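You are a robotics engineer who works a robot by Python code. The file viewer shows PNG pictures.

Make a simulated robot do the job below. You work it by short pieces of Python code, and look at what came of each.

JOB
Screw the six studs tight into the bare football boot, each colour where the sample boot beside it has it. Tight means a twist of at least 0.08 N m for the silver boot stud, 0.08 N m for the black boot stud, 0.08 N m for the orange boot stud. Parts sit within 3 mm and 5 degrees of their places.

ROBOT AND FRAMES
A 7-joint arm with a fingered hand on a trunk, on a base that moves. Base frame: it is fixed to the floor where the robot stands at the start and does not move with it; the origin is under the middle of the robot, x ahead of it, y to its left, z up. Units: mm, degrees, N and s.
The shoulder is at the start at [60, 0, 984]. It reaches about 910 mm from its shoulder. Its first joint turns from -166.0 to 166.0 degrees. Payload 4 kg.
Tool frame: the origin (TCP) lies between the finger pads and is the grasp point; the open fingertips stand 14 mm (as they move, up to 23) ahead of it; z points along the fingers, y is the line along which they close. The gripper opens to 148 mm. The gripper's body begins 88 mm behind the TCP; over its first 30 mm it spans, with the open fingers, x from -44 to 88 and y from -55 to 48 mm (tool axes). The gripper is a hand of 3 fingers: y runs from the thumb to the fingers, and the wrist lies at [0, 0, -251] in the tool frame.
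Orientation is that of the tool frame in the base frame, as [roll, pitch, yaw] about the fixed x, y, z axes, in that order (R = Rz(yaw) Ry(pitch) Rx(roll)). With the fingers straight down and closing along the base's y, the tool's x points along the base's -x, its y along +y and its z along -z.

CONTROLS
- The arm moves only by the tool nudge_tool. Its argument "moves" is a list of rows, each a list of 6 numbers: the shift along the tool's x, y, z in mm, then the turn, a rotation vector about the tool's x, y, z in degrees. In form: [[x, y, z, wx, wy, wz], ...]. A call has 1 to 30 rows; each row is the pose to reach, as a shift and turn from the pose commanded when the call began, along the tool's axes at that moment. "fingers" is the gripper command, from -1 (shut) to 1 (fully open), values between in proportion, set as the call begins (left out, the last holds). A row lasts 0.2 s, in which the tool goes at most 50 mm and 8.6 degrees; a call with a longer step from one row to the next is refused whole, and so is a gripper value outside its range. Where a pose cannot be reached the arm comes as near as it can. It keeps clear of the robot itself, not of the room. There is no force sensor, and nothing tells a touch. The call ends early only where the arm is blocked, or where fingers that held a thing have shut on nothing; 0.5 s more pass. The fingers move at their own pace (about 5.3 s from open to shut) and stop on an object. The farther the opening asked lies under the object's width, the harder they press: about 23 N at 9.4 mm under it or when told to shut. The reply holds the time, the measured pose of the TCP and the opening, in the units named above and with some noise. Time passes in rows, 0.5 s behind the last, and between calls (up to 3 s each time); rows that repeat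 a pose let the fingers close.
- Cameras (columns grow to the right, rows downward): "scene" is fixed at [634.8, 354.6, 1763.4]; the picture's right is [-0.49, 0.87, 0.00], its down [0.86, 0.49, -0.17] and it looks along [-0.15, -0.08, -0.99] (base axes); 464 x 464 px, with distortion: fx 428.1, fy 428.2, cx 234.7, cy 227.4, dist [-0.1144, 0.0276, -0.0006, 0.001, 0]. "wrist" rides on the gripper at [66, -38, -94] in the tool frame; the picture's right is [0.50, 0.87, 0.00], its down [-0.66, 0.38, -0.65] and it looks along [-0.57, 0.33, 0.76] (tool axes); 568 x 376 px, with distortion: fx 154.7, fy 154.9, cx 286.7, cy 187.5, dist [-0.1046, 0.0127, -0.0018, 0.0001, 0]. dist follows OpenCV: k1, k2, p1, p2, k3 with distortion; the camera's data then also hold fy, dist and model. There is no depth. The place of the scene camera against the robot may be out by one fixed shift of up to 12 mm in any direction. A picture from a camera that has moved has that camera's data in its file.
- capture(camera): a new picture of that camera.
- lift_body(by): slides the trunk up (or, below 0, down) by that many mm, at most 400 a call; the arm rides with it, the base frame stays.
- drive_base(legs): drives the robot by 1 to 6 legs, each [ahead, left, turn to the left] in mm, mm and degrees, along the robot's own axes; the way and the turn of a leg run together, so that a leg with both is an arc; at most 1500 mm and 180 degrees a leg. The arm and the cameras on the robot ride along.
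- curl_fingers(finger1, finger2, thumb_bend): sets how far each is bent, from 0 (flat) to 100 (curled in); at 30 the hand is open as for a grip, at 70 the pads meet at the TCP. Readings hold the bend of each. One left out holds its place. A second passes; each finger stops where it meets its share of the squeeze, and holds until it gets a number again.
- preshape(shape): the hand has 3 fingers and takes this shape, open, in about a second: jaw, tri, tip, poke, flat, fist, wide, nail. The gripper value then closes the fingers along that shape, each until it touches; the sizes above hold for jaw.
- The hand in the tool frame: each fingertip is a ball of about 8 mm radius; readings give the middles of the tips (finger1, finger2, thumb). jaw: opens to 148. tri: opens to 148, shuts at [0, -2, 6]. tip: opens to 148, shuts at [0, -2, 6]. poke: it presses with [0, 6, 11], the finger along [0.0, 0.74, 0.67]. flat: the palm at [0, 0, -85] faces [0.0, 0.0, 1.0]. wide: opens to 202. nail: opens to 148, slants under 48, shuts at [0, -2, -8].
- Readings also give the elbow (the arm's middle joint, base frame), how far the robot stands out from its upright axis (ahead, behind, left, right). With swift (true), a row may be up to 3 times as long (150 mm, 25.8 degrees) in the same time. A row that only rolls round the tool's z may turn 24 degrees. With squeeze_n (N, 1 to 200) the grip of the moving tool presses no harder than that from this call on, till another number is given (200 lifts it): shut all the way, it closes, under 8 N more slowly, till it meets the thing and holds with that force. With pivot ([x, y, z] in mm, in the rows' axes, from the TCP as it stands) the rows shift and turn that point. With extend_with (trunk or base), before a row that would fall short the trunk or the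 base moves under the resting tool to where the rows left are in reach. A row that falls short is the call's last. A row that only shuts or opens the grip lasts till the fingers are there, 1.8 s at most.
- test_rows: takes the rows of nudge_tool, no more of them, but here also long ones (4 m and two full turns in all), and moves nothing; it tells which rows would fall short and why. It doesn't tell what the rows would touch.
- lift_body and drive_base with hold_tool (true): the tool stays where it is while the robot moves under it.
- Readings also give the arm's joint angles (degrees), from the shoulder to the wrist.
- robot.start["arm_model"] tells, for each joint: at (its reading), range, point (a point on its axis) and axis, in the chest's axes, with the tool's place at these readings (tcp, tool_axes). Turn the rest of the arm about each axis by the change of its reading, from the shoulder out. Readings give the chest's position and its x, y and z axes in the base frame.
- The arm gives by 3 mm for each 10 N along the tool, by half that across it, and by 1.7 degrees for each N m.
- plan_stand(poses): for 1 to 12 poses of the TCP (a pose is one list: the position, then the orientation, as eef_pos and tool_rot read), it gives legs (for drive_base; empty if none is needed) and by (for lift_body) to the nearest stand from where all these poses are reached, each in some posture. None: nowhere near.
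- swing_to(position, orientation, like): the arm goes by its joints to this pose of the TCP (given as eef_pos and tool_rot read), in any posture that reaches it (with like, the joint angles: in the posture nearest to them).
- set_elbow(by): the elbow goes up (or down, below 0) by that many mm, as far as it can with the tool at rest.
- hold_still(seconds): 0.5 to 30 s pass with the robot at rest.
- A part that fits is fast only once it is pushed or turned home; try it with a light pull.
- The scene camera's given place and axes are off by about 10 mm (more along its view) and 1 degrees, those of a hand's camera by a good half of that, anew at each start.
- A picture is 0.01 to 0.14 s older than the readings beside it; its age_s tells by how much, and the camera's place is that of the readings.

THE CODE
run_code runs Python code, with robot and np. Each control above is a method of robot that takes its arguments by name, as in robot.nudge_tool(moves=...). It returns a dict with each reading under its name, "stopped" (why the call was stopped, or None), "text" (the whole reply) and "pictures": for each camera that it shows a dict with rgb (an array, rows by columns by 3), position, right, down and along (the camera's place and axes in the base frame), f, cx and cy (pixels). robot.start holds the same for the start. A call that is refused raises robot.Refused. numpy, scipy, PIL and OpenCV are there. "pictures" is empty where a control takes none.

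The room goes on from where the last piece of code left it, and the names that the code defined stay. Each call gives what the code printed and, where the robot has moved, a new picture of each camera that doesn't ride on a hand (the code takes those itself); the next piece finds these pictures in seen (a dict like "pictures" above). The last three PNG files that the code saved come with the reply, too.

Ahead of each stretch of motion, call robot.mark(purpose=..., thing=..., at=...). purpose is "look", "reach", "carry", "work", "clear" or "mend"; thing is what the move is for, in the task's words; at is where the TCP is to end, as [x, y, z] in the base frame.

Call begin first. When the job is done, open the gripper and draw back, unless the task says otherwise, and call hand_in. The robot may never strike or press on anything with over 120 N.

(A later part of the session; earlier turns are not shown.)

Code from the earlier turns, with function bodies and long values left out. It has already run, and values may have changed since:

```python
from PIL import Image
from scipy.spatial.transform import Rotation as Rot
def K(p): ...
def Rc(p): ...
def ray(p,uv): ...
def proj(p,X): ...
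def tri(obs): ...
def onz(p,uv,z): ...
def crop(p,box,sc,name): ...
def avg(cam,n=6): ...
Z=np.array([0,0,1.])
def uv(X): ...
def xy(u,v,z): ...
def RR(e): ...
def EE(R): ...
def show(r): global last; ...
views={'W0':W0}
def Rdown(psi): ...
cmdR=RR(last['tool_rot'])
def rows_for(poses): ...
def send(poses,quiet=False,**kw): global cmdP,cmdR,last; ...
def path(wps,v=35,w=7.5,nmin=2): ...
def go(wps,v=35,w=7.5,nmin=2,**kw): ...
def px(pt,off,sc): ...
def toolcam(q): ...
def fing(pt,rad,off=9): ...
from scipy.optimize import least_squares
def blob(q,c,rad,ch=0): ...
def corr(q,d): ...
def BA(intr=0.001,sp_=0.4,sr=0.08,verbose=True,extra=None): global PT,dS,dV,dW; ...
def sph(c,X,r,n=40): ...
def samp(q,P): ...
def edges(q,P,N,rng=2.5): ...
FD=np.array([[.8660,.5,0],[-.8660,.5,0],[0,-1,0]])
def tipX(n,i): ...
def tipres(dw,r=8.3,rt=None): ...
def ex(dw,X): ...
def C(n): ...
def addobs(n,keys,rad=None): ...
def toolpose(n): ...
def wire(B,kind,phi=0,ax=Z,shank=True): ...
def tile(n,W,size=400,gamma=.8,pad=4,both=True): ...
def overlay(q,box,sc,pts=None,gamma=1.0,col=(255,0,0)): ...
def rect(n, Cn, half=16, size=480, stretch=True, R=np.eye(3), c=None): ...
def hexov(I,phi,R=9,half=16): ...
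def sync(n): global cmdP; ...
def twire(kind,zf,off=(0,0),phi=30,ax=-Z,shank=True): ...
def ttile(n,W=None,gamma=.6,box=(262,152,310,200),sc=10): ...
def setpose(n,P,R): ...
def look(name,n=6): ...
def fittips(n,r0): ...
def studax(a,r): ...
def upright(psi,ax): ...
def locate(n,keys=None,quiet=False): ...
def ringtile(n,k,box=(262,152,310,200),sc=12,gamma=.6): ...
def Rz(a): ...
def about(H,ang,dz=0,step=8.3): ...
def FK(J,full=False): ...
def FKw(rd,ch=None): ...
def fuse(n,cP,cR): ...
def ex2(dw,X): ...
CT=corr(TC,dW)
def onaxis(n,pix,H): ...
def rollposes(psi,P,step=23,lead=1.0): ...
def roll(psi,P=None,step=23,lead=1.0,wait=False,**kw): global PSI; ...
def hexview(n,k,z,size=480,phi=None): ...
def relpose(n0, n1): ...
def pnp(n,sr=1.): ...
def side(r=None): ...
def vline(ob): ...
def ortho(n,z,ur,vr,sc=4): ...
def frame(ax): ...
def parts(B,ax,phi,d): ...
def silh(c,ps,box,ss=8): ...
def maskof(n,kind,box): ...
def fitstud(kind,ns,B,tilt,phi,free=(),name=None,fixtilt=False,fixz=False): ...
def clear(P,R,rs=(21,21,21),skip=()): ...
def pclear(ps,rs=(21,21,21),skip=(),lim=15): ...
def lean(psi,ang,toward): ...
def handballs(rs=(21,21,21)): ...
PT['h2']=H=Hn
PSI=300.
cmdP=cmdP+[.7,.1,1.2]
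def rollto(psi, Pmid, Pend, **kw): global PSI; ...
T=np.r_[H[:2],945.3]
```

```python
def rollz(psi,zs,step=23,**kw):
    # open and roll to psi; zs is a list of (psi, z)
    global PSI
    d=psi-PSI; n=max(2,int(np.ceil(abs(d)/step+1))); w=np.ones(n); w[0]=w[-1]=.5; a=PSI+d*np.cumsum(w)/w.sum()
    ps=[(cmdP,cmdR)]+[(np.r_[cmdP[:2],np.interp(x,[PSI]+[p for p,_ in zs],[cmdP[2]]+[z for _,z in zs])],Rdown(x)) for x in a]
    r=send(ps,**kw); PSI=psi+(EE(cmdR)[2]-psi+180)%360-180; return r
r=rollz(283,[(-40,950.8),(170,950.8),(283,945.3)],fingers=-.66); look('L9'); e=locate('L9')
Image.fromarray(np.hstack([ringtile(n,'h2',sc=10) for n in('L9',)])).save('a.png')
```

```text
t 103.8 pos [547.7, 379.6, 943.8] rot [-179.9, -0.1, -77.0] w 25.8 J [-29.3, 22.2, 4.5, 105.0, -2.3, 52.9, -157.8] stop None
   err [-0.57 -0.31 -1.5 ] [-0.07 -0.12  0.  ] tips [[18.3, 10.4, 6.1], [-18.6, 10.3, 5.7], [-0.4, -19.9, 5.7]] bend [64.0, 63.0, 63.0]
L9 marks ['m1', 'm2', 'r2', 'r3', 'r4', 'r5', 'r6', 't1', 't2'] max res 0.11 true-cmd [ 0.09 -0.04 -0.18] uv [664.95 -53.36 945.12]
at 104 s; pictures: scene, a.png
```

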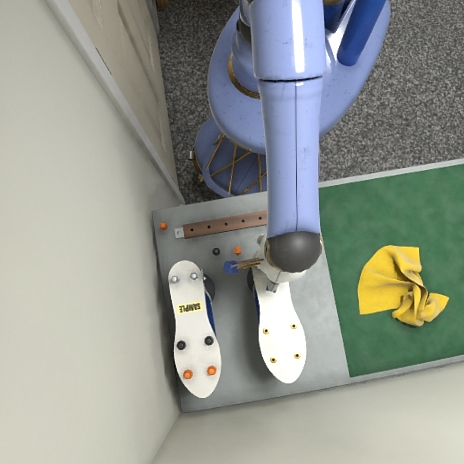

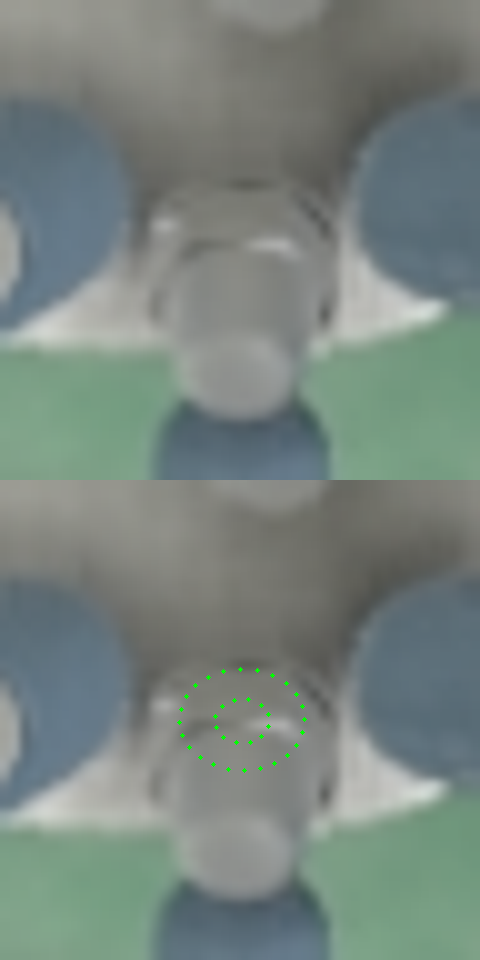

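```python
def yawerr(r=None):
    r=r or last; return np.mean([Rot.from_matrix(RR(r['tool_rot'])@cmdR.T).as_rotvec(degrees=True)[2],Rot.from_matrix(FK(r['joint angles'])[1]@cmdR.T).as_rotvec(degrees=True)[2]+.26])
def f1side(n):
    x=np.array([14.,0.])
    for it in range(2):
        X=FD[0]*x[0]+np.cross(Z,FD[0])*x[1]+Z*6.5; P=proj(CT,sph(CT,X,8.8,36)); c=proj(CT,X)[0]; idx=np.arange(11,28)
        N=P-c;N/=np.linalg.norm(N,axis=1)[:,None]; E,g=edges(views[n],P[idx],N[idx],2.5); D=np.array([ray(CT,e)[1] for e in E[g>4]])
        x=least_squares(lambda x:np.linalg.norm(np.cross(D,FD[0]*x[0]+np.cross(Z,FD[0])*x[1]+Z*6.5-CT['position']),axis=1)-8.8,x,loss='soft_l1',f_scale=.15).x
    return x
print([(n,f1side(n)) for n in('I11','J0','J1','J2','J4','K0','K1','K2','J8')])
def steps(k,pre,lim,st=20,thr=-1.1):
    ns=[]
    while PSI-st>=lim:
        r=roll(PSI-st,step=11); n='%s_%d'%(pre,PSI); look(n,4); e=locate(n,quiet=True); ns.append(n); s=side()
        print('  >>',n,'side',s,'yawerr %.2f'%yawerr(),'e',e,f1side(n))
        if r['stopped'] or s[:2].mean()<thr or s[:2].min()<-2: break
    return ns
r=send([(cmdP,cmdR)],fingers=-1,squeeze_n=12)
r=roll(127); look('L10'); locate('L10'); print(side(),yawerr())
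ns=['L10']
if side()[:2].mean()>-1.1:
    r=rollz(305,[(200,948.5),(240,948.5),(305,945.3)],fingers=-.68); look('L11'); e=locate('L11'); ns.append('L11')
Image.fromarray(np.hstack([ringtile(n,'h2',sc=10) for n in ns])).save('a.png')
```

```text
[('I11', array([15.41, -0.96])), ('J0', array([15.48, -0.84])), ('J1', array([13.31, -0.17])), ('J2', array([15.79, -1.57])), ('J4', array([15.64, -0.67])), ('K0', array([15.38, -0.59])), ('K1', array([14.94, -2.03])), ('K2', array([14.32, -2.78])), ('J8', array([13.16, -2.48]))]
t 105.0 pos [547.8, 381.2, 942.8] rot [179.9, 0.0, -77.3] w 14.6 J [-29.3, 22.2, 4.5, 105.0, -2.1, 52.9, -157.7] stop None
   err [-0.47  1.29 -2.5 ] [-0.02  0.1  -0.3 ] tips [[12.4, 7.0, 6.3], [-12.6, 7.1, 6.4], [0.5, -14.1, 5.6]] bend [67.0, 66.0, 66.0]
t 107.0 pos [547.6, 381.1, 944.4] rot [179.7, 0.1, 126.8] w 14.7 J [-54.4, 23.9, -26.4, 105.2, 12.9, 53.6, -14.3] stop None
   err [-0.67  1.19 -0.9 ] [ 0.1 -0.3 -0.2] tips [[11.3, 7.8, 5.0], [-11.1, 8.5, 5.7], [0.5, -15.0, 5.0]] bend [68.0, 67.0, 66.0]
L10 marks ['m2', 'r1', 'r2', 'r3', 'r4', 'r5', 'r6', 't2'] max res 0.26 true-cmd [ 1.03  0.82 -0.63] uv [666.22 -53.29 944.67]
[ 1.1  -1.81  0.5 ] -0.1753572749982809
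t 110.1 pos [548.2, 380.5, 946.2] rot [179.8, 0.2, -54.9] w 25.8 J [-14.8, 23.5, 22.4, 104.8, -10.5, 54.0, -173.2] stop None
   err [-0.07  0.59  0.9 ] [0.05 0.28 0.1 ] tips [[15.5, 10.1, 5.0], [-17.4, 10.2, 5.3], [0.1, -19.6, 4.1]] bend [64.0, 64.0, 63.0]
L11 marks ['m1', 'm2', 'r1', 'r2', 'r3', 'r4', 'r5', 't2'] max res 0.16 true-cmd [ 0.05 -0.34  0.55] uv [664.73 -53.57 945.85]
at 110 s; pictures: scene, a.png
```

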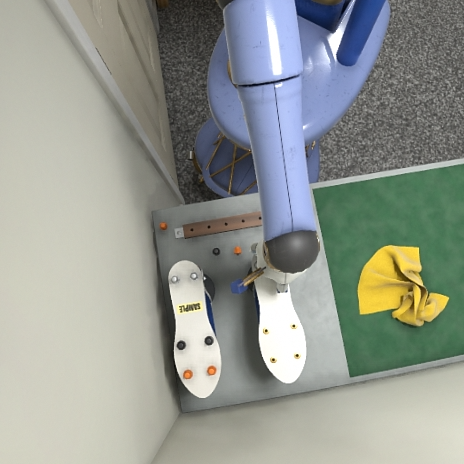

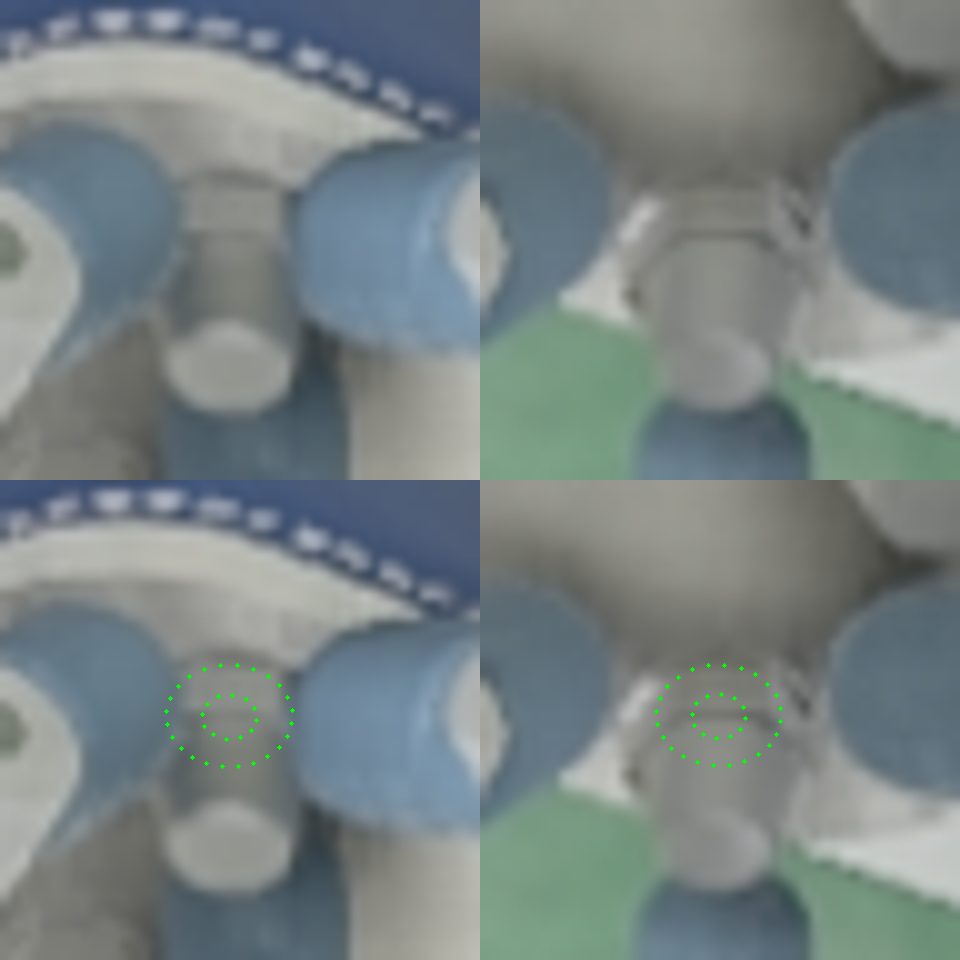

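```python
r=send([(cmdP,cmdR)],fingers=-1,squeeze_n=15)
r=roll(255); print(side(),yawerr())
ns=steps('h2','L12',122)
Image.fromarray(np.hstack([ringtile(n,'h2',sc=8) for n in ns[-4:]])).save('a.png')
```

```text
t 111.3 pos [548.2, 380.5, 946.2] rot [179.8, 0.3, -55.0] w 15.2 J [-14.9, 23.4, 22.2, 104.8, -10.3, 54.0, -173.1] stop None
   err [-0.07  0.59  0.9 ] [0.13 0.34 0.  ] tips [[12.4, 6.5, 4.6], [-11.8, 7.3, 4.9], [0.4, -13.3, 4.4]] bend [67.0, 67.0, 66.0]
t 112.7 pos [547.1, 380.9, 945.4] rot [-180.0, 0.1, -105.3] w 15.6 J [-22.4, 22.4, 13.1, 105.2, -6.2, 53.0, -126.2] stop None
   err [-1.17  0.99  0.1 ] [ 0.1  -0.03 -0.3 ] tips [[12.2, 6.2, 4.9], [-11.8, 7.3, 4.9], [0.4, -13.3, 4.4]] bend [68.0, 68.0, 66.0]
[-0.73 -0.42  0.4 ] -0.2856980009002013
t 113.6 pos [547.4, 380.9, 945.6] rot [179.9, 0.2, -125.3] w 15.7 J [-25.3, 22.1, 9.5, 105.2, -4.4, 52.8, -107.7] stop None
   err [-0.87  0.99  0.3 ] [ 0.22 -0.03 -0.3 ] tips [[12.9, 6.9, 5.0], [-11.8, 5.2, 4.8], [0.4, -13.3, 4.4]] bend [67.0, 67.0, 66.0]
  >> L12_234 side [-0.47  1.4   0.4 ] yawerr -0.29 e [-0.32  0.31  0.27] [14.65 -0.37]
t 114.6 pos [547.4, 381.0, 945.8] rot [-179.9, 0.3, -145.5] w 14.9 J [-28.2, 21.9, 6.0, 105.3, -2.9, 52.7, -88.9] stop None
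   err [-0.87  1.09  0.5 ] [ 0.09 -0.3  -0.5 ] tips [[12.9, 6.9, 5.0], [-11.8, 5.2, 4.8], [0.4, -13.3, 4.4]] bend [68.0, 67.0, 66.0]
  >> L12_214 side [-0.47  1.4   0.4 ] yawerr -0.41 e [-0.41  0.45  0.46] [14.08 -0.51]
t 115.7 pos [547.6, 380.9, 945.8] rot [179.9, 0.0, -165.2] w 14.3 J [-30.9, 22.0, 2.6, 105.0, -1.0, 53.0, -70.7] stop None
   err [-0.67  0.99  0.5 ] [ 0.1   0.03 -0.2 ] tips [[12.9, 6.9, 5.0], [-11.8, 5.2, 4.8], [0.4, -13.3, 4.4]] bend [68.0, 67.0, 66.0]
  >> L12_194 side [-0.47  1.4   0.4 ] yawerr -0.17 e [-0.27  0.29  0.56] [14.5  -0.27]
t 116.5 pos [548.9, 380.3, 944.9] rot [179.8, 0.3, 175.0] w 14.6 J [-33.7, 21.7, -0.9, 105.4, 0.5, 52.6, -52.2] stop None
   err [ 0.63  0.39 -0.4 ] [ 0.17 -0.32  0.  ] tips [[12.9, 6.9, 5.0], [-12.6, 6.5, 5.0], [0.3, -12.3, 5.2]] bend [67.0, 67.0, 66.0]
  >> L12_174 side [-0.47  0.67  0.3 ] yawerr 0.01 e [-0.12 -0.43  0.62] [14.69 -0.2 ]
t 117.6 pos [546.9, 379.7, 948.9] rot [-180.0, 0.1, 154.9] w 14.6 J [-36.6, 21.8, -4.4, 105.1, 2.0, 53.2, -33.4] stop None
   err [-1.37 -0.21  3.6 ] [-0.04 -0.09 -0.1 ] tips [[10.9, 3.6, 4.2], [-10.0, 7.2, 4.5], [0.1, -11.3, 4.1]] bend [69.0, 68.0, 66.0]
  >> L12_154 side [-2.33 -1.24  0.1 ] yawerr -0.07 e [-0.47 -0.29  1.92] [13.34 -1.51]
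at 118 s; pictures: scene, a.png
```

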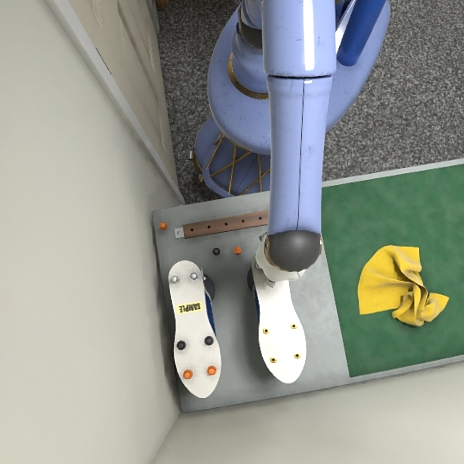

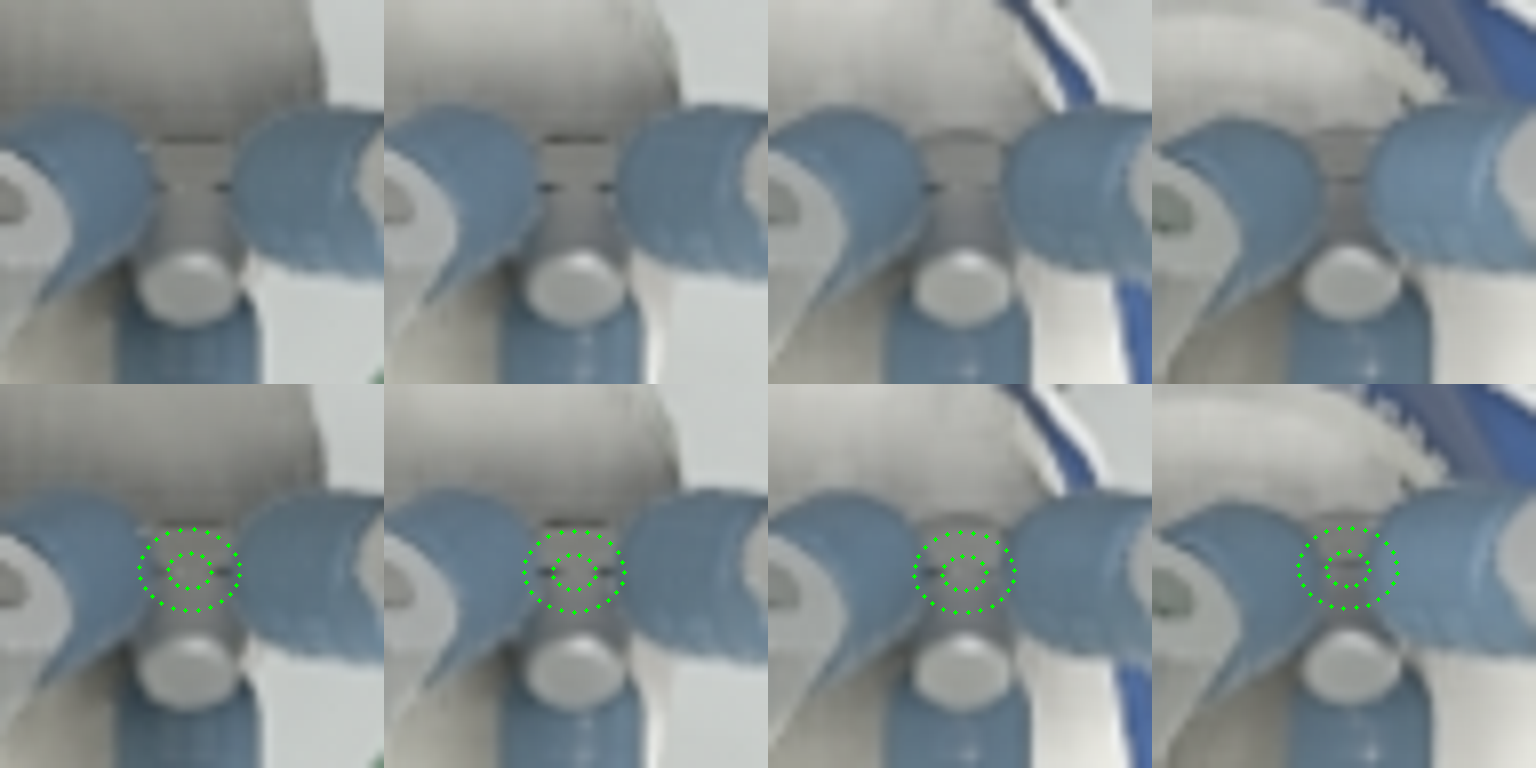

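```python
r=roll(PSI-10,cmdP-Z*2.5,step=4); print(side(),yawerr()); look('L13'); locate('L13')
r=send([(cmdP,cmdR)],fingers=-.66); print(yawerr()); look('L14',8); locate('L14'); x=relpose('L13','L14'); print('v shift',uv(x[:3]))
Image.fromarray(np.hstack([ringtile(n,'h2',sc=10) for n in('L13','L14')]+[np.vstack([hexview(n,'h2',8.6)[0] for n in('L13','L14')])])).save('a.png')
```

```text
t 118.8 pos [547.7, 378.5, 948.8] rot [179.6, 0.0, 144.9] w 15.3 J [-38.0, 21.6, -6.2, 105.2, 3.0, 52.9, -24.2] stop None
   err [-0.57 -1.41  6.  ] [ 0.33 -0.23 -0.1 ] tips [[12.1, 2.2, 2.5], [-9.3, 7.6, 3.3], [0.1, -11.3, 4.1]] bend [70.0, 69.0, 66.0]
[-4.14 -1.93  0.1 ] -0.10313649087734159
L13 marks ['m1', 'r1', 'r2', 'r3', 'r4', 'r5', 'r6'] max res 0.40 true-cmd [-0.33 -0.11  6.01] uv [664.58 -53.16 948.81]
t 119.9 pos [546.5, 379.4, 945.6] rot [180.0, 0.1, 144.8] w 24.7 J [-38.1, 22.0, -6.2, 105.3, 2.9, 52.9, -23.9] stop None
   err [-1.77 -0.51  2.8 ] [-0.06 -0.08 -0.2 ] tips [[19.7, 11.9, 7.7], [-19.1, 10.1, 5.6], [0.4, -20.3, 5.6]] bend [62.0, 63.0, 63.0]
-0.22513116886484624
L14 marks ['m1', 'r1', 'r2', 'r3', 'r4', 'r5', 'r6'] max res 0.41 true-cmd [-1.31  0.03  2.56] uv [663.91 -52.43 945.36]
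L13 -> L14 shift [-0.58  0.16 -3.3 ] rot [-0.34  0.42 -0.09] sd yaw 0.036
v shift [-0.34  0.49 -3.3 ]
at 120 s; pictures: scene, a.png
```

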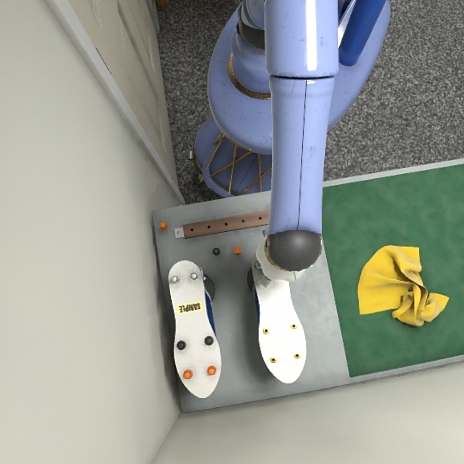

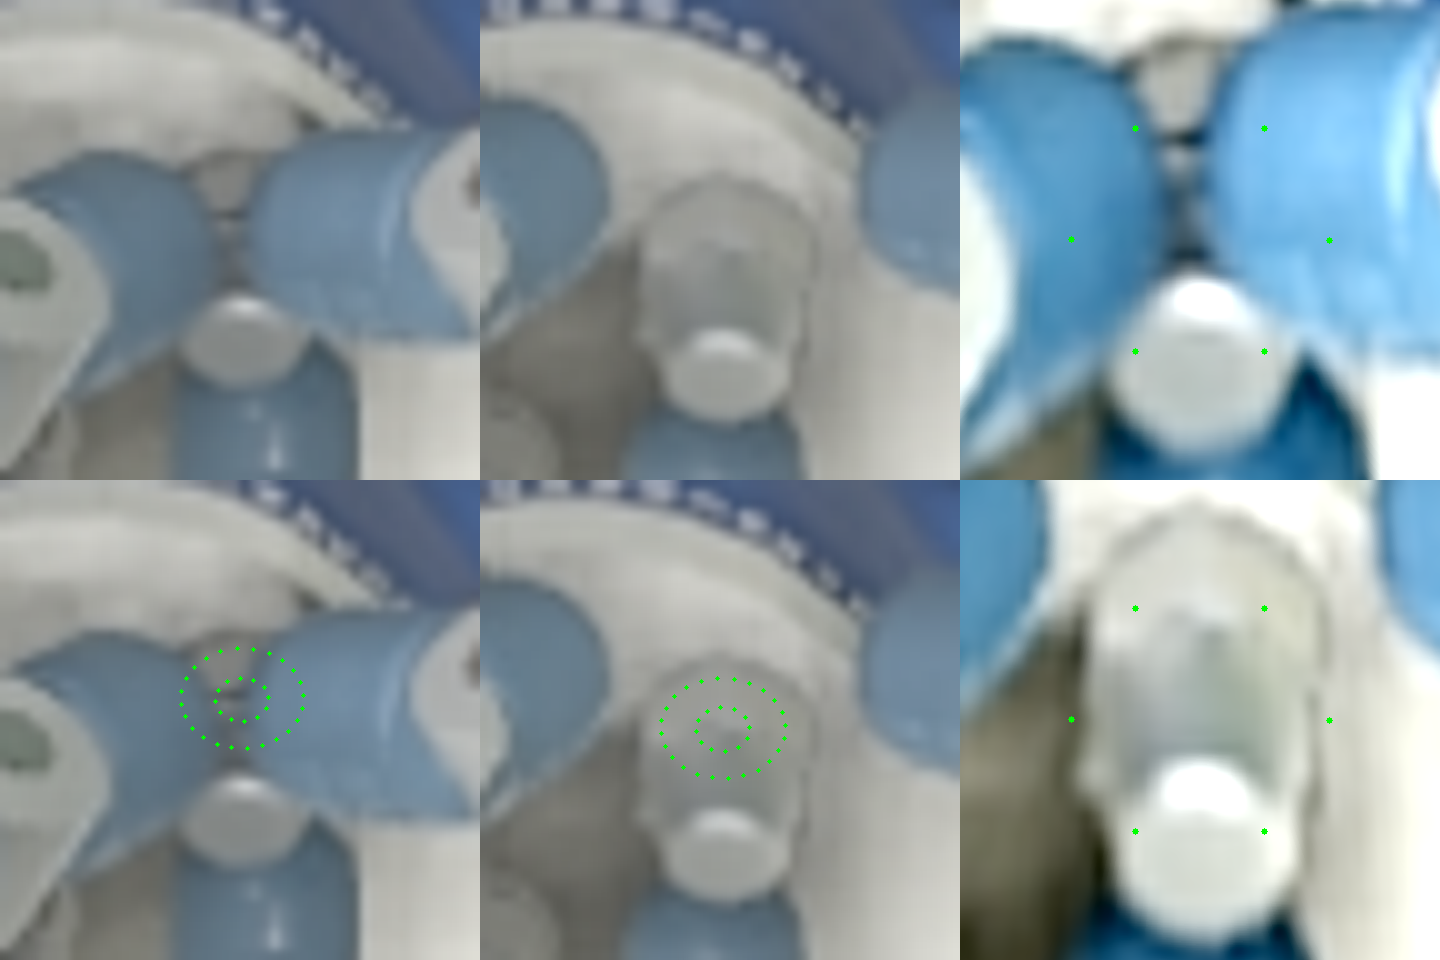

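```python
r=roll(175,np.r_[cmdP[:2],945.1],step=12,lead=.6); look('L15'); locate('L15')
r=send([(cmdP,cmdR)],fingers=-1,squeeze_n=15); y0=yawerr()
r=roll(PSI-20,cmdP-Z*1.8,step=5,lead=.6); print(side(),y0,yawerr()); look('L16'); locate('L16')
r=send([(cmdP,cmdR)],fingers=-.66); print(yawerr()); look('L17',8); locate('L17'); x=relpose('L16','L17'); print('v shift',uv(x[:3]))
Image.fromarray(np.hstack([ringtile(n,'h2',sc=10) for n in('L16','L17')]+[np.vstack([hexview(n,'h2',8.6)[0] for n in('L15','L17')])])).save('a.png')
```

```text
t 121.2 pos [547.4, 379.4, 945.0] rot [179.8, 0.1, 175.2] w 26.1 J [-34.7, 21.8, -2.2, 105.5, 1.1, 52.5, -53.0] stop None
   err [-0.87 -0.51 -0.1 ] [ 0.19 -0.12  0.2 ] tips [[18.1, 10.4, 5.9], [-18.5, 11.8, 6.3], [-0.4, -21.4, 5.8]] bend [63.0, 63.0, 63.0]
L15 marks ['m2', 'r1', 'r2', 'r3', 'r4', 'r5', 'r6', 't2'] max res 0.38 true-cmd [-0.15 -0.69  0.08] uv [664.35 -53.71 945.18]
t 122.6 pos [547.4, 379.7, 944.6] rot [179.8, 0.1, 175.1] w 14.1 J [-34.7, 21.9, -2.2, 105.4, 1.1, 52.6, -52.8] stop None
   err [-0.87 -0.21 -0.5 ] [ 0.19 -0.12  0.1 ] tips [[12.1, 6.6, 4.9], [-12.2, 6.8, 5.3], [-0.4, -13.1, 4.9]] bend [67.0, 67.0, 66.0]
t 123.9 pos [548.3, 379.7, 943.5] rot [179.9, 0.2, 154.8] w 14.1 J [-37.7, 22.1, -5.8, 105.2, 2.6, 52.6, -33.8] stop None
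   err [ 0.03 -0.21  0.2 ] [ 0.01 -0.22 -0.2 ] tips [[14.2, 5.2, 5.3], [-9.4, 9.4, 4.7], [-0.4, -13.1, 4.9]] bend [67.0, 68.0, 66.0]
[-2.6  -3.44 -0.4 ] 0.07300336101640488 -0.1969968782192627
L16 marks ['m1', 'r1', 'r2', 'r3', 'r4', 'r5', 'r6', 't1'] max res 0.37 true-cmd [ 0.93 -0.44  1.33] uv [665.34 -54.2  944.63]
t 125.2 pos [549.4, 381.1, 942.9] rot [179.9, 0.3, 154.7] w 26.9 J [-37.8, 22.2, -5.8, 105.2, 2.6, 52.5, -33.7] stop None
   err [ 1.13  1.19 -0.4 ] [-0.04 -0.31 -0.3 ] tips [[18.1, 6.8, 5.6], [-14.7, 12.9, 4.2], [-0.3, -19.1, 4.7]] bend [64.0, 64.0, 63.0]
-0.24684420023370512
L17 marks ['m1', 'r1', 'r2', 'r3', 'r4', 'r5', 'r6', 't1'] max res 0.19 true-cmd [1.05 0.49 0.66] uv [666.03 -53.57 943.96]
L16 -> L17 shift [ 0.08  0.8  -0.67] rot [ 0.06 -0.06 -0.09] sd yaw 0.035
v shift [ 0.57  0.57 -0.67]
at 125 s; pictures: scene, a.png
```

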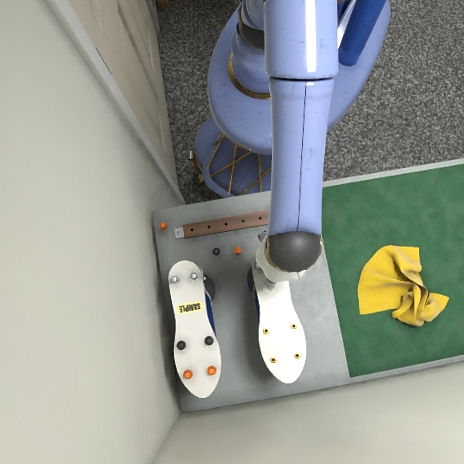

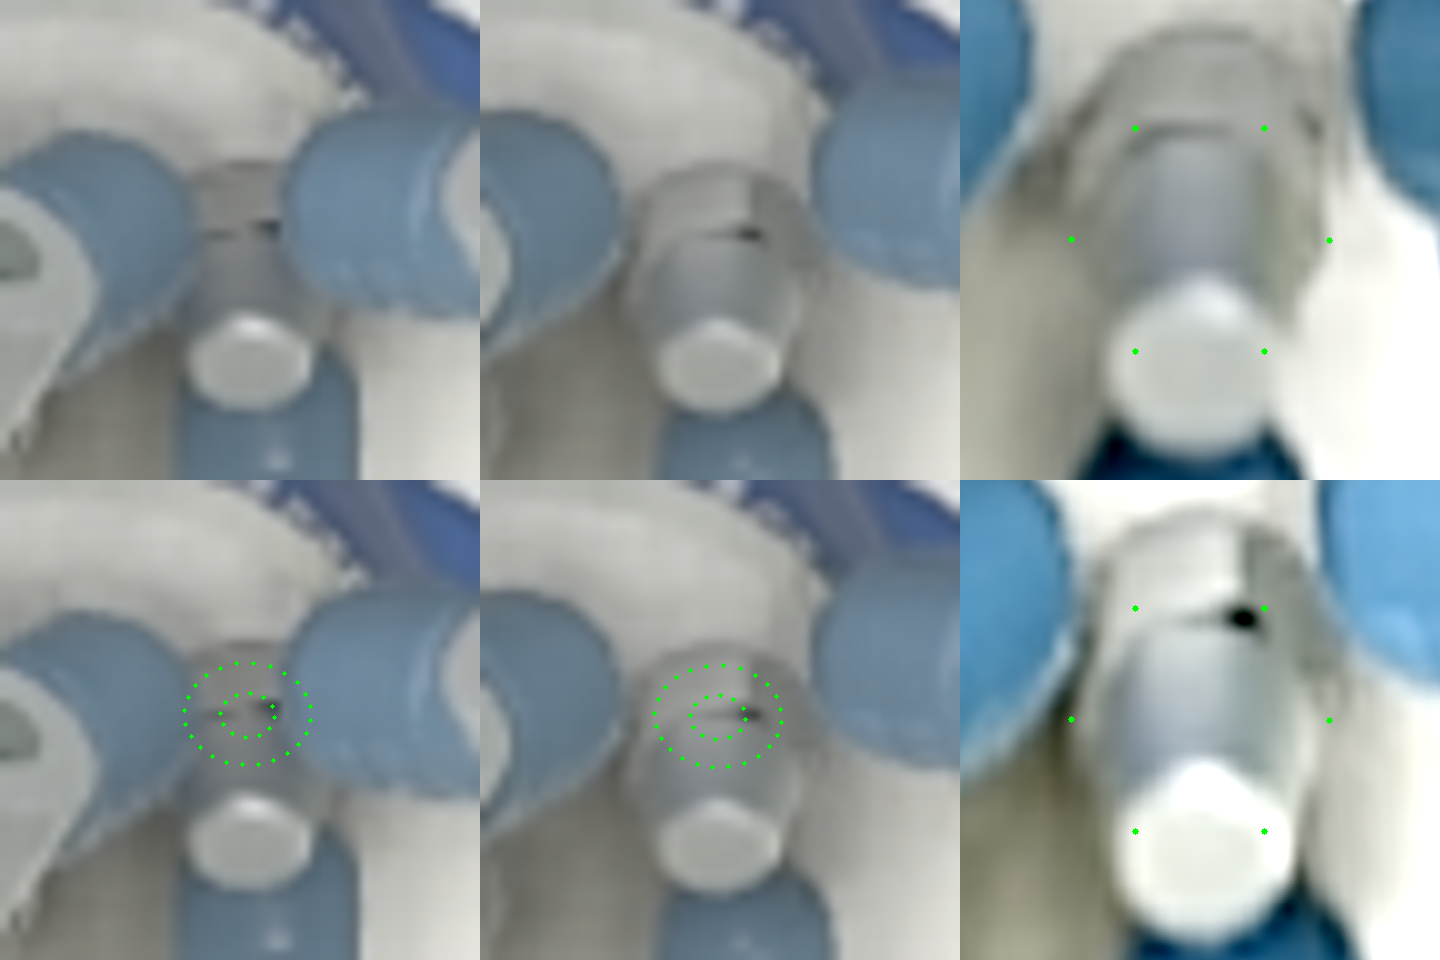

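```python
r=send([(np.r_[cmdP[:2],945.3],cmdR)],squeeze_n=20); print(side(),yawerr()); look('M0'); locate('M0'); relpose('L17','M0')
r=robot.curl_fingers(thumb_bend=78); show(r); print(r['fingertips'],r['bend'],yawerr()); look('M1'); locate('M1'); relpose('M0','M1')
Image.fromarray(np.hstack([ringtile(n,'h2',sc=10) for n in('M0','M1')]+[np.vstack([hexview(n,'h2',8.6)[0] for n in('M0','M1')])])).save('a.png')
```

```text
t 125.9 pos [549.4, 380.7, 944.1] rot [179.9, 0.3, 154.8] w 26.5 J [-37.8, 22.2, -5.8, 105.1, 2.6, 52.6, -33.8] stop None
   err [ 1.13  0.79 -1.2 ] [-0.04 -0.31 -0.2 ] tips [[18.1, 6.8, 5.6], [-15.8, 12.0, 4.9], [0.7, -19.8, 5.7]] bend [64.0, 64.0, 63.0]
[-3.16 -2.49  0.7 ] -0.14503557964629454
M0 marks ['m1', 'r1', 'r2', 'r3', 'r4', 'r5', 'r6', 't1'] max res 0.26 true-cmd [ 1.14  0.62 -0.69] uv [666.17 -53.52 944.61]
L17 -> M0 shift [-0.02  0.11  0.62] rot [-0.01 -0.06  0.05] sd yaw 0.023
t 126.8 pos [548.5, 378.9, 943.9] rot [-179.9, 0.2, 154.8] w 12.4 J [-37.8, 22.1, -5.9, 105.2, 2.5, 52.9, -33.8] stop None
[[18.1, 6.8, 5.6], [-13.9, 10.8, 4.7], [0.9, -12.0, 6.1]] [64.0, 65.0, 67.0] -0.16346008539827006
M1 marks ['m1', 'r1', 'r2', 'r3', 'r4', 'r5', 'r6', 't1'] max res 0.27 true-cmd [ 0.15 -1.46 -0.19] uv [664.09 -54.51 945.11]
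M0 -> M1 shift [-0.71 -2.07  0.62] rot [-0.13  0.29  0.04] sd yaw 0.022
at 127 s; pictures: scene, a.png
```

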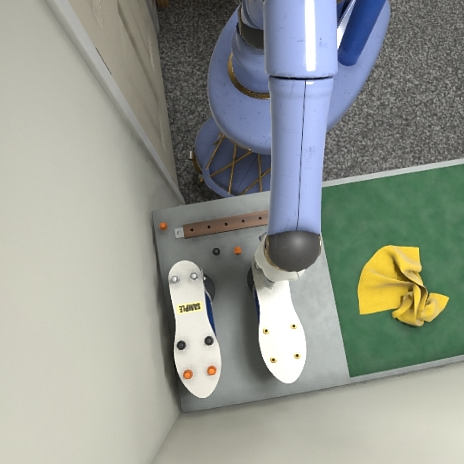

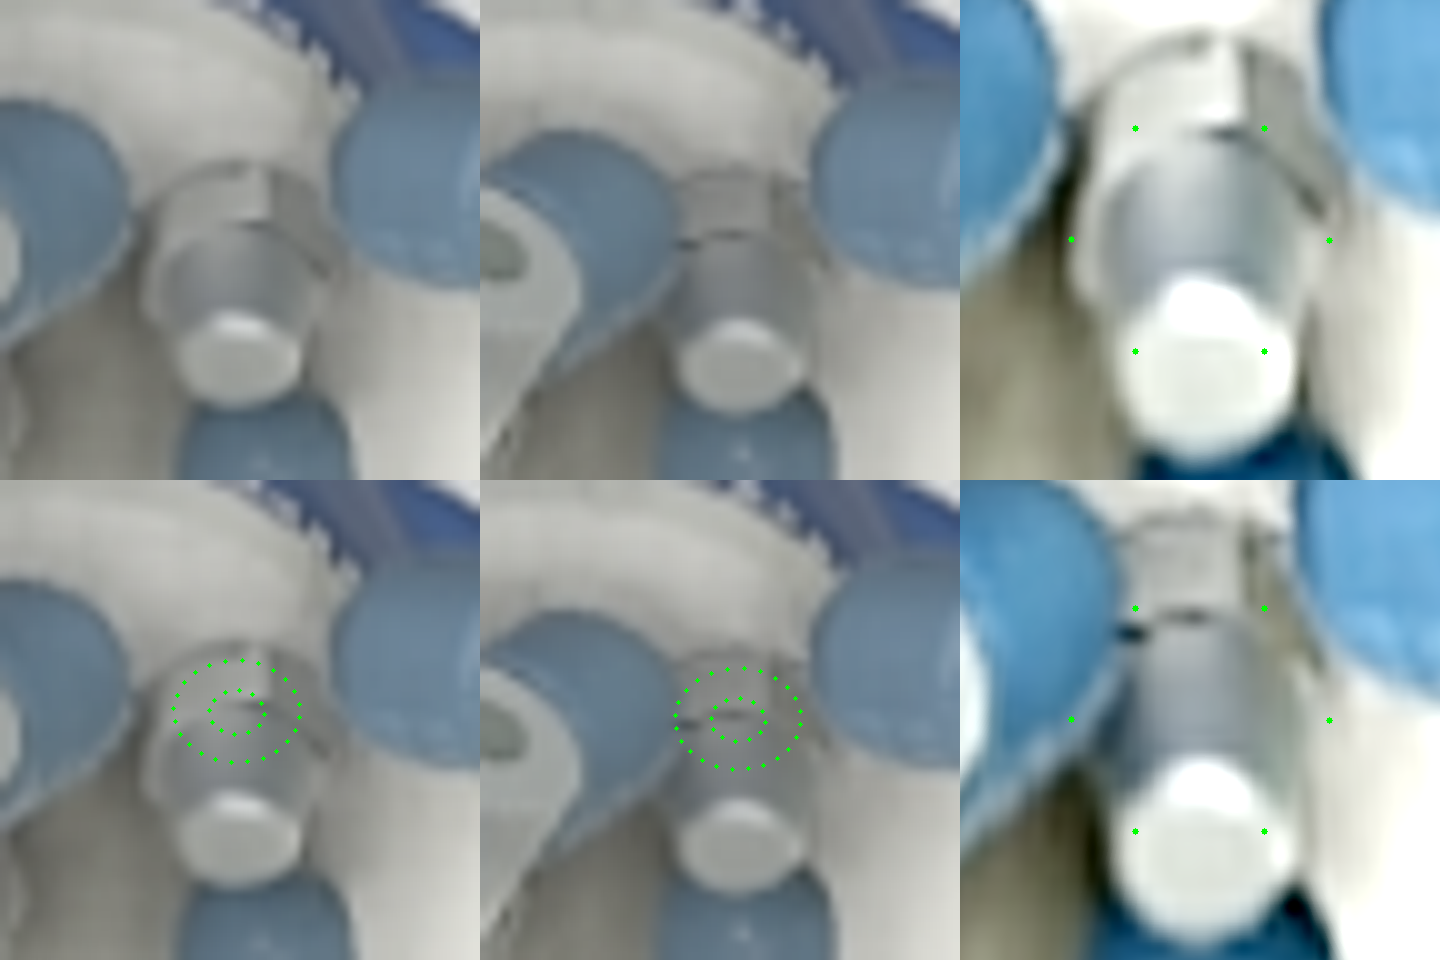

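```python
for n in('M2','M3'):
    r=roll(PSI-12,cmdP-Z*.3,step=5); look(n); e=locate(n); print(side(),'yawerr %.2f'%yawerr(),'pnp',pnp(n)[0],'e tool',cmdR.T@e)
print(pnp('M1')[0],pnp('M0')[0],pnp('L17')[0],pnp('L16')[0])
Image.fromarray(np.hstack([ringtile(n,'h2',sc=10) for n in('M2','M3')]+[np.vstack([hexview(n,'h2',8.6)[0] for n in('M2','M3')])])).save('a.png')
```

```text
t 127.9 pos [548.5, 376.4, 943.4] rot [-179.7, 0.1, 142.9] w 12.4 J [-39.3, 22.3, -8.0, 104.9, 3.5, 53.2, -22.8] stop None
   err [ 0.23 -3.51 -1.6 ] [-0.3  0.1 -0.1] tips [[18.1, 6.8, 5.6], [-13.9, 10.8, 4.7], [0.9, -12.0, 6.1]] bend [64.0, 65.0, 67.0]
M2 marks ['m1', 'r1', 'r2', 'r3', 'r4', 'r5', 'r6'] max res 0.41 true-cmd [ 1.11 -1.98  0.2 ] uv [664.51 -55.51 945.2 ]
[-3.16 -2.4   0.9 ] yawerr -0.13 pnp [ 1.71 -1.84  0.27 -0.36  0.3  -0.09] e tool [-2.08 -0.91 -0.2 ]
t 128.9 pos [546.5, 377.9, 945.6] rot [-179.9, 0.2, 131.0] w 12.1 J [-41.1, 22.3, -10.1, 105.3, 4.5, 52.9, -11.7] stop None
   err [-1.77 -2.01  0.9 ] [-0.22 -0.06 -0.  ] tips [[18.9, 6.5, 6.3], [-13.9, 10.8, 4.7], [0.9, -12.0, 6.1]] bend [64.0, 65.0, 67.0]
M3 marks ['r1', 'r2', 'r3', 'r4', 'r5', 'r6', 't2'] max res 0.24 true-cmd [-0.23 -1.87 -0.13] uv [663.54 -54.58 944.57]
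[-3.82 -2.4   0.9 ] yawerr -0.01 pnp [ 1.94 -0.87  0.64 -0.3   0.74 -0.09] e tool [-1.26 -1.4   0.13]
[ 0.93 -1.24  0.17 -0.22  0.19 -0.21] [ 1.52  0.87 -0.58 -0.12 -0.18 -0.28] [ 1.71  0.85  0.88 -0.12 -0.05 -0.34] [ 1.28 -0.2   1.44 -0.14 -0.09 -0.19]
at 129 s; pictures: scene, a.png
```

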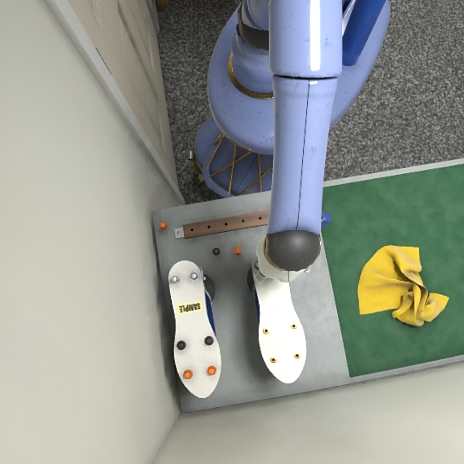

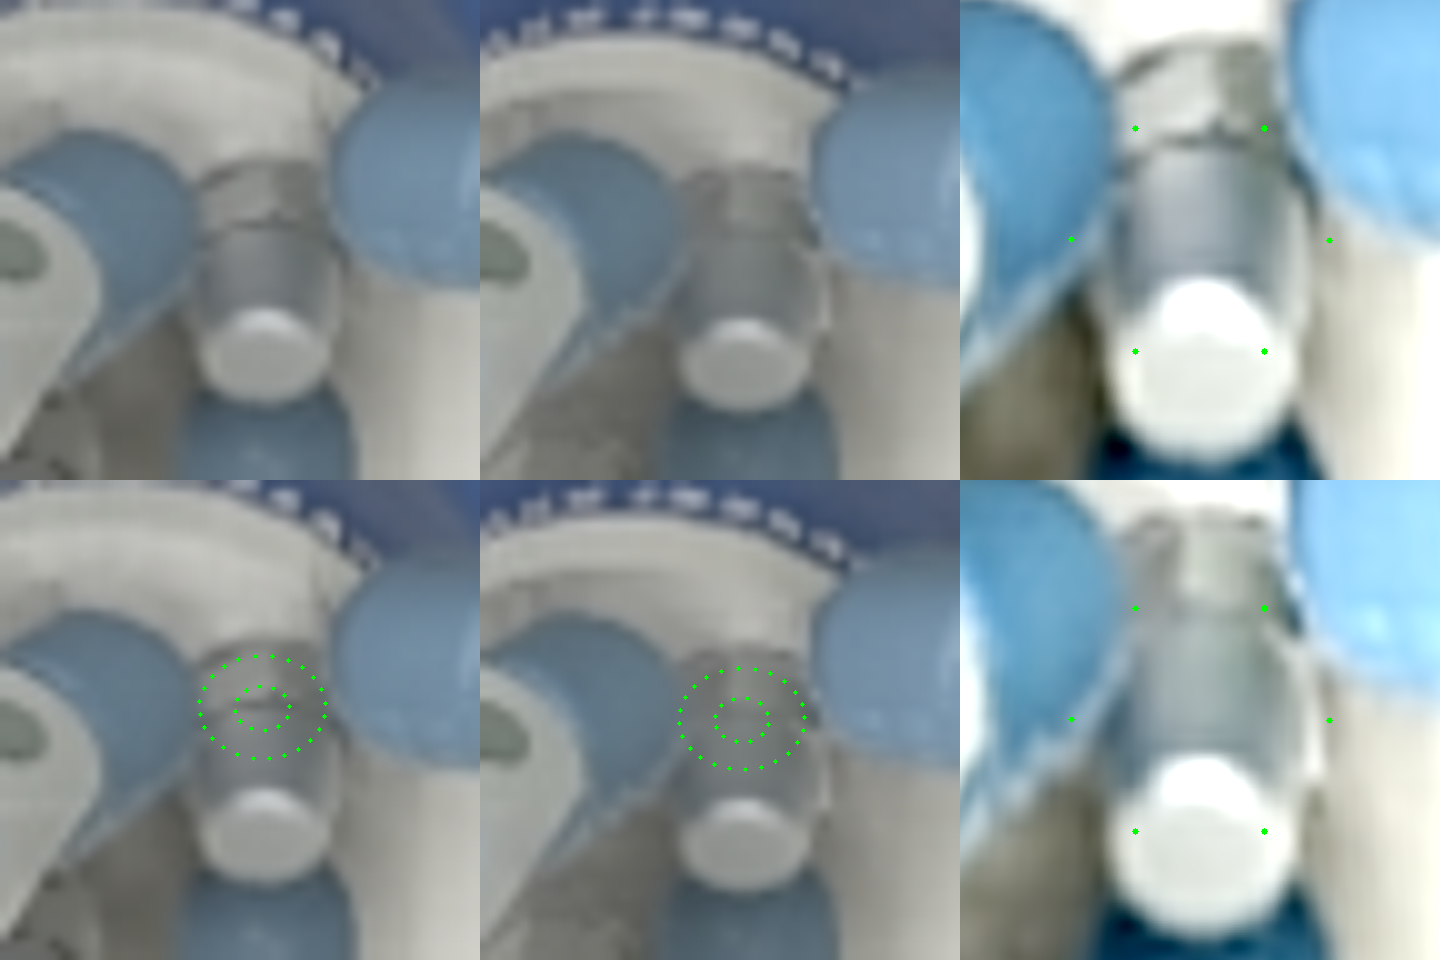

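```python
cmdP=cmdP+[.5,.2,0]
r=roll(171,np.r_[H[:2],945.6],step=14,lead=.5,wait=True,fingers=-.66); print(side()); look('M4'); locate('M4')
r=send([(cmdP-Z*.5,cmdR)]*3+[(cmdP-Z*1.5,cmdR),(cmdP-Z*2.2,cmdR)],fingers=-1,squeeze_n=23); look('M5'); locate('M5')
r=roll(PSI-20,cmdP-Z*.7,step=5,lead=.6); print(side(),yawerr()); look('M6'); locate('M6')
r=send([(cmdP,cmdR),(cmdP+Z*4,cmdR)],fingers=-.62); print(side(),yawerr()); look('M7',8); locate('M7'); x=relpose('M6','M7')
for n in('M4','M5','M6','M7'): print(n,pnp(n)[0])
Image.fromarray(np.hstack([ringtile(n,'h2',sc=10) for n in('M5','M6')]+[np.vstack([hexview(n,'h2',8.6)[0] for n in('M4','M7')])])).save('a.png')
```

```text
t 130.4 pos [546.7, 379.3, 946.4] rot [-179.9, 0.0, 171.1] w 25.5 J [-34.2, 21.9, -1.4, 105.3, 0.5, 52.8, -48.3] stop None
   err [-1.57 -0.61  0.8 ] [-0.1   0.02  0.1 ] tips [[16.6, 9.9, 4.8], [-17.3, 9.5, 5.2], [-0.2, -20.0, 5.9]] bend [64.0, 64.0, 63.0]
[ 0.27  0.42 -0.2 ]
M4 marks ['m2', 'r1', 'r2', 'r3', 'r4', 'r5', 'r6', 't2'] max res 0.34 true-cmd [-0.84 -0.79 -0.52] uv [663.75 -53.36 945.08]
t 132.7 pos [547.6, 380.1, 943.2] rot [-179.9, 0.1, 171.0] w 15.2 J [-34.2, 22.0, -1.4, 105.3, 0.5, 52.7, -48.2] stop None
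   err [-0.67  0.19 -0.2 ] [-0.11 -0.08 -0.  ] tips [[11.9, 7.3, 5.4], [-11.7, 7.0, 4.9], [0.0, -13.1, 5.2]] bend [68.0, 67.0, 66.0]
M5 marks ['m2', 'r1', 'r2', 'r3', 'r4', 'r5', 'r6', 't2'] max res 0.38 true-cmd [-0.63 -0.48  0.78] uv [664.11 -53.25 944.18]
t 134.1 pos [548.2, 379.8, 944.8] rot [179.8, 0.1, 151.2] w 15.2 J [-39.3, 22.2, -7.8, 105.4, 3.6, 52.6, -31.1] stop None
   err [-0.07 -0.11  2.1 ] [ 0.13 -0.18  0.2 ] tips [[12.6, 4.2, 5.1], [-10.4, 9.1, 4.9], [0.0, -13.1, 5.2]] bend [68.0, 68.0, 66.0]
[-2.66 -2.68  0.  ] 0.2196473383191517
M6 marks ['m1', 'r1', 'r2', 'r3', 'r4', 'r5', 'r6', 't1'] max res 0.18 true-cmd [ 0.1  -0.73  1.36] uv [664.52 -53.91 944.06]
t 135.8 pos [547.4, 379.7, 945.4] rot [179.8, 0.0, 151.2] w 26.6 J [-39.3, 22.0, -7.8, 105.3, 3.7, 52.8, -30.9] stop None
   err [-0.87 -0.21 -1.3 ] [ 0.18 -0.1   0.2 ] tips [[11.5, 6.6, 2.4], [-12.9, 6.8, 2.6], [-0.7, -16.1, 3.3]] bend [68.0, 68.0, 63.0]
[-0.03  0.56 -0.7 ] 0.09179342280594675
M7 marks ['m1', 'r1', 'r2', 'r3', 'r4', 'r5', 'r6', 't1'] max res 0.33 true-cmd [ 0.01 -0.04 -1.25] uv [664.89 -53.32 945.45]
M6 -> M7 shift [0.17 0.9  1.45] rot [ 0.04  0.14 -0.27] sd yaw 0.024
M4 [-0.71 -0.64 -0.49 -0.2   0.03  0.1 ]
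M5 [-0.33 -0.33  0.93 -0.17  0.06 -0.03]
M6 [ 0.69 -0.48  1.59 -0.01  0.07  0.18]
M7 [ 0.67  0.21 -1.    0.06  0.17 -0.04]
at 136 s; pictures: scene, a.png
```

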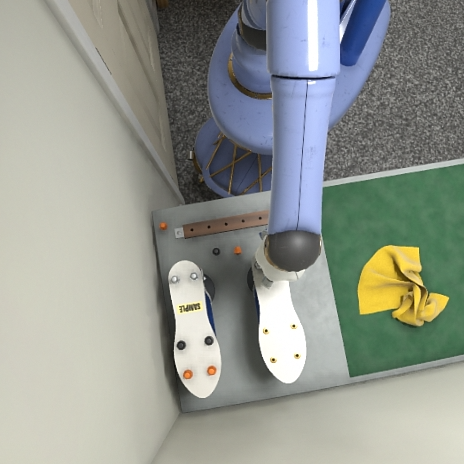

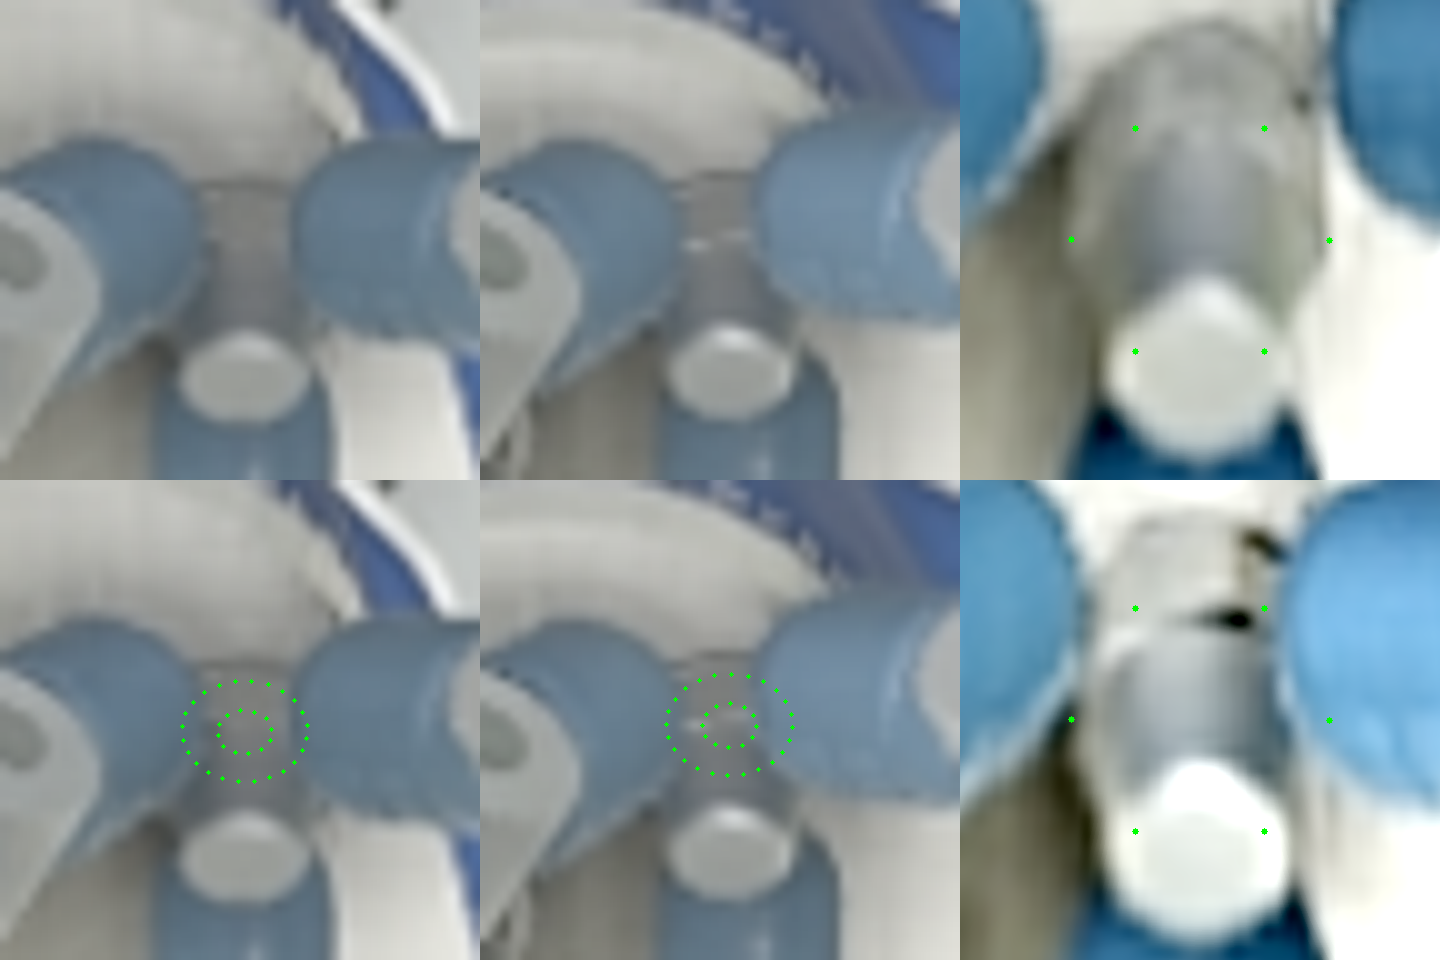

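```python
look('M8'); locate('M8')
Image.fromarray(np.hstack([overlay(views[n],(190,120,390,300),4,None,.7) for n in('M4','M8')])).save('a.png')
```

```text
M8 marks ['m1', 'r1', 'r2', 'r3', 'r4', 'r5', 'r6', 't1'] max res 0.33 true-cmd [ 0.02 -0.04 -1.25] uv [664.89 -53.32 945.45]
at 136 s; pictures: a.png
```

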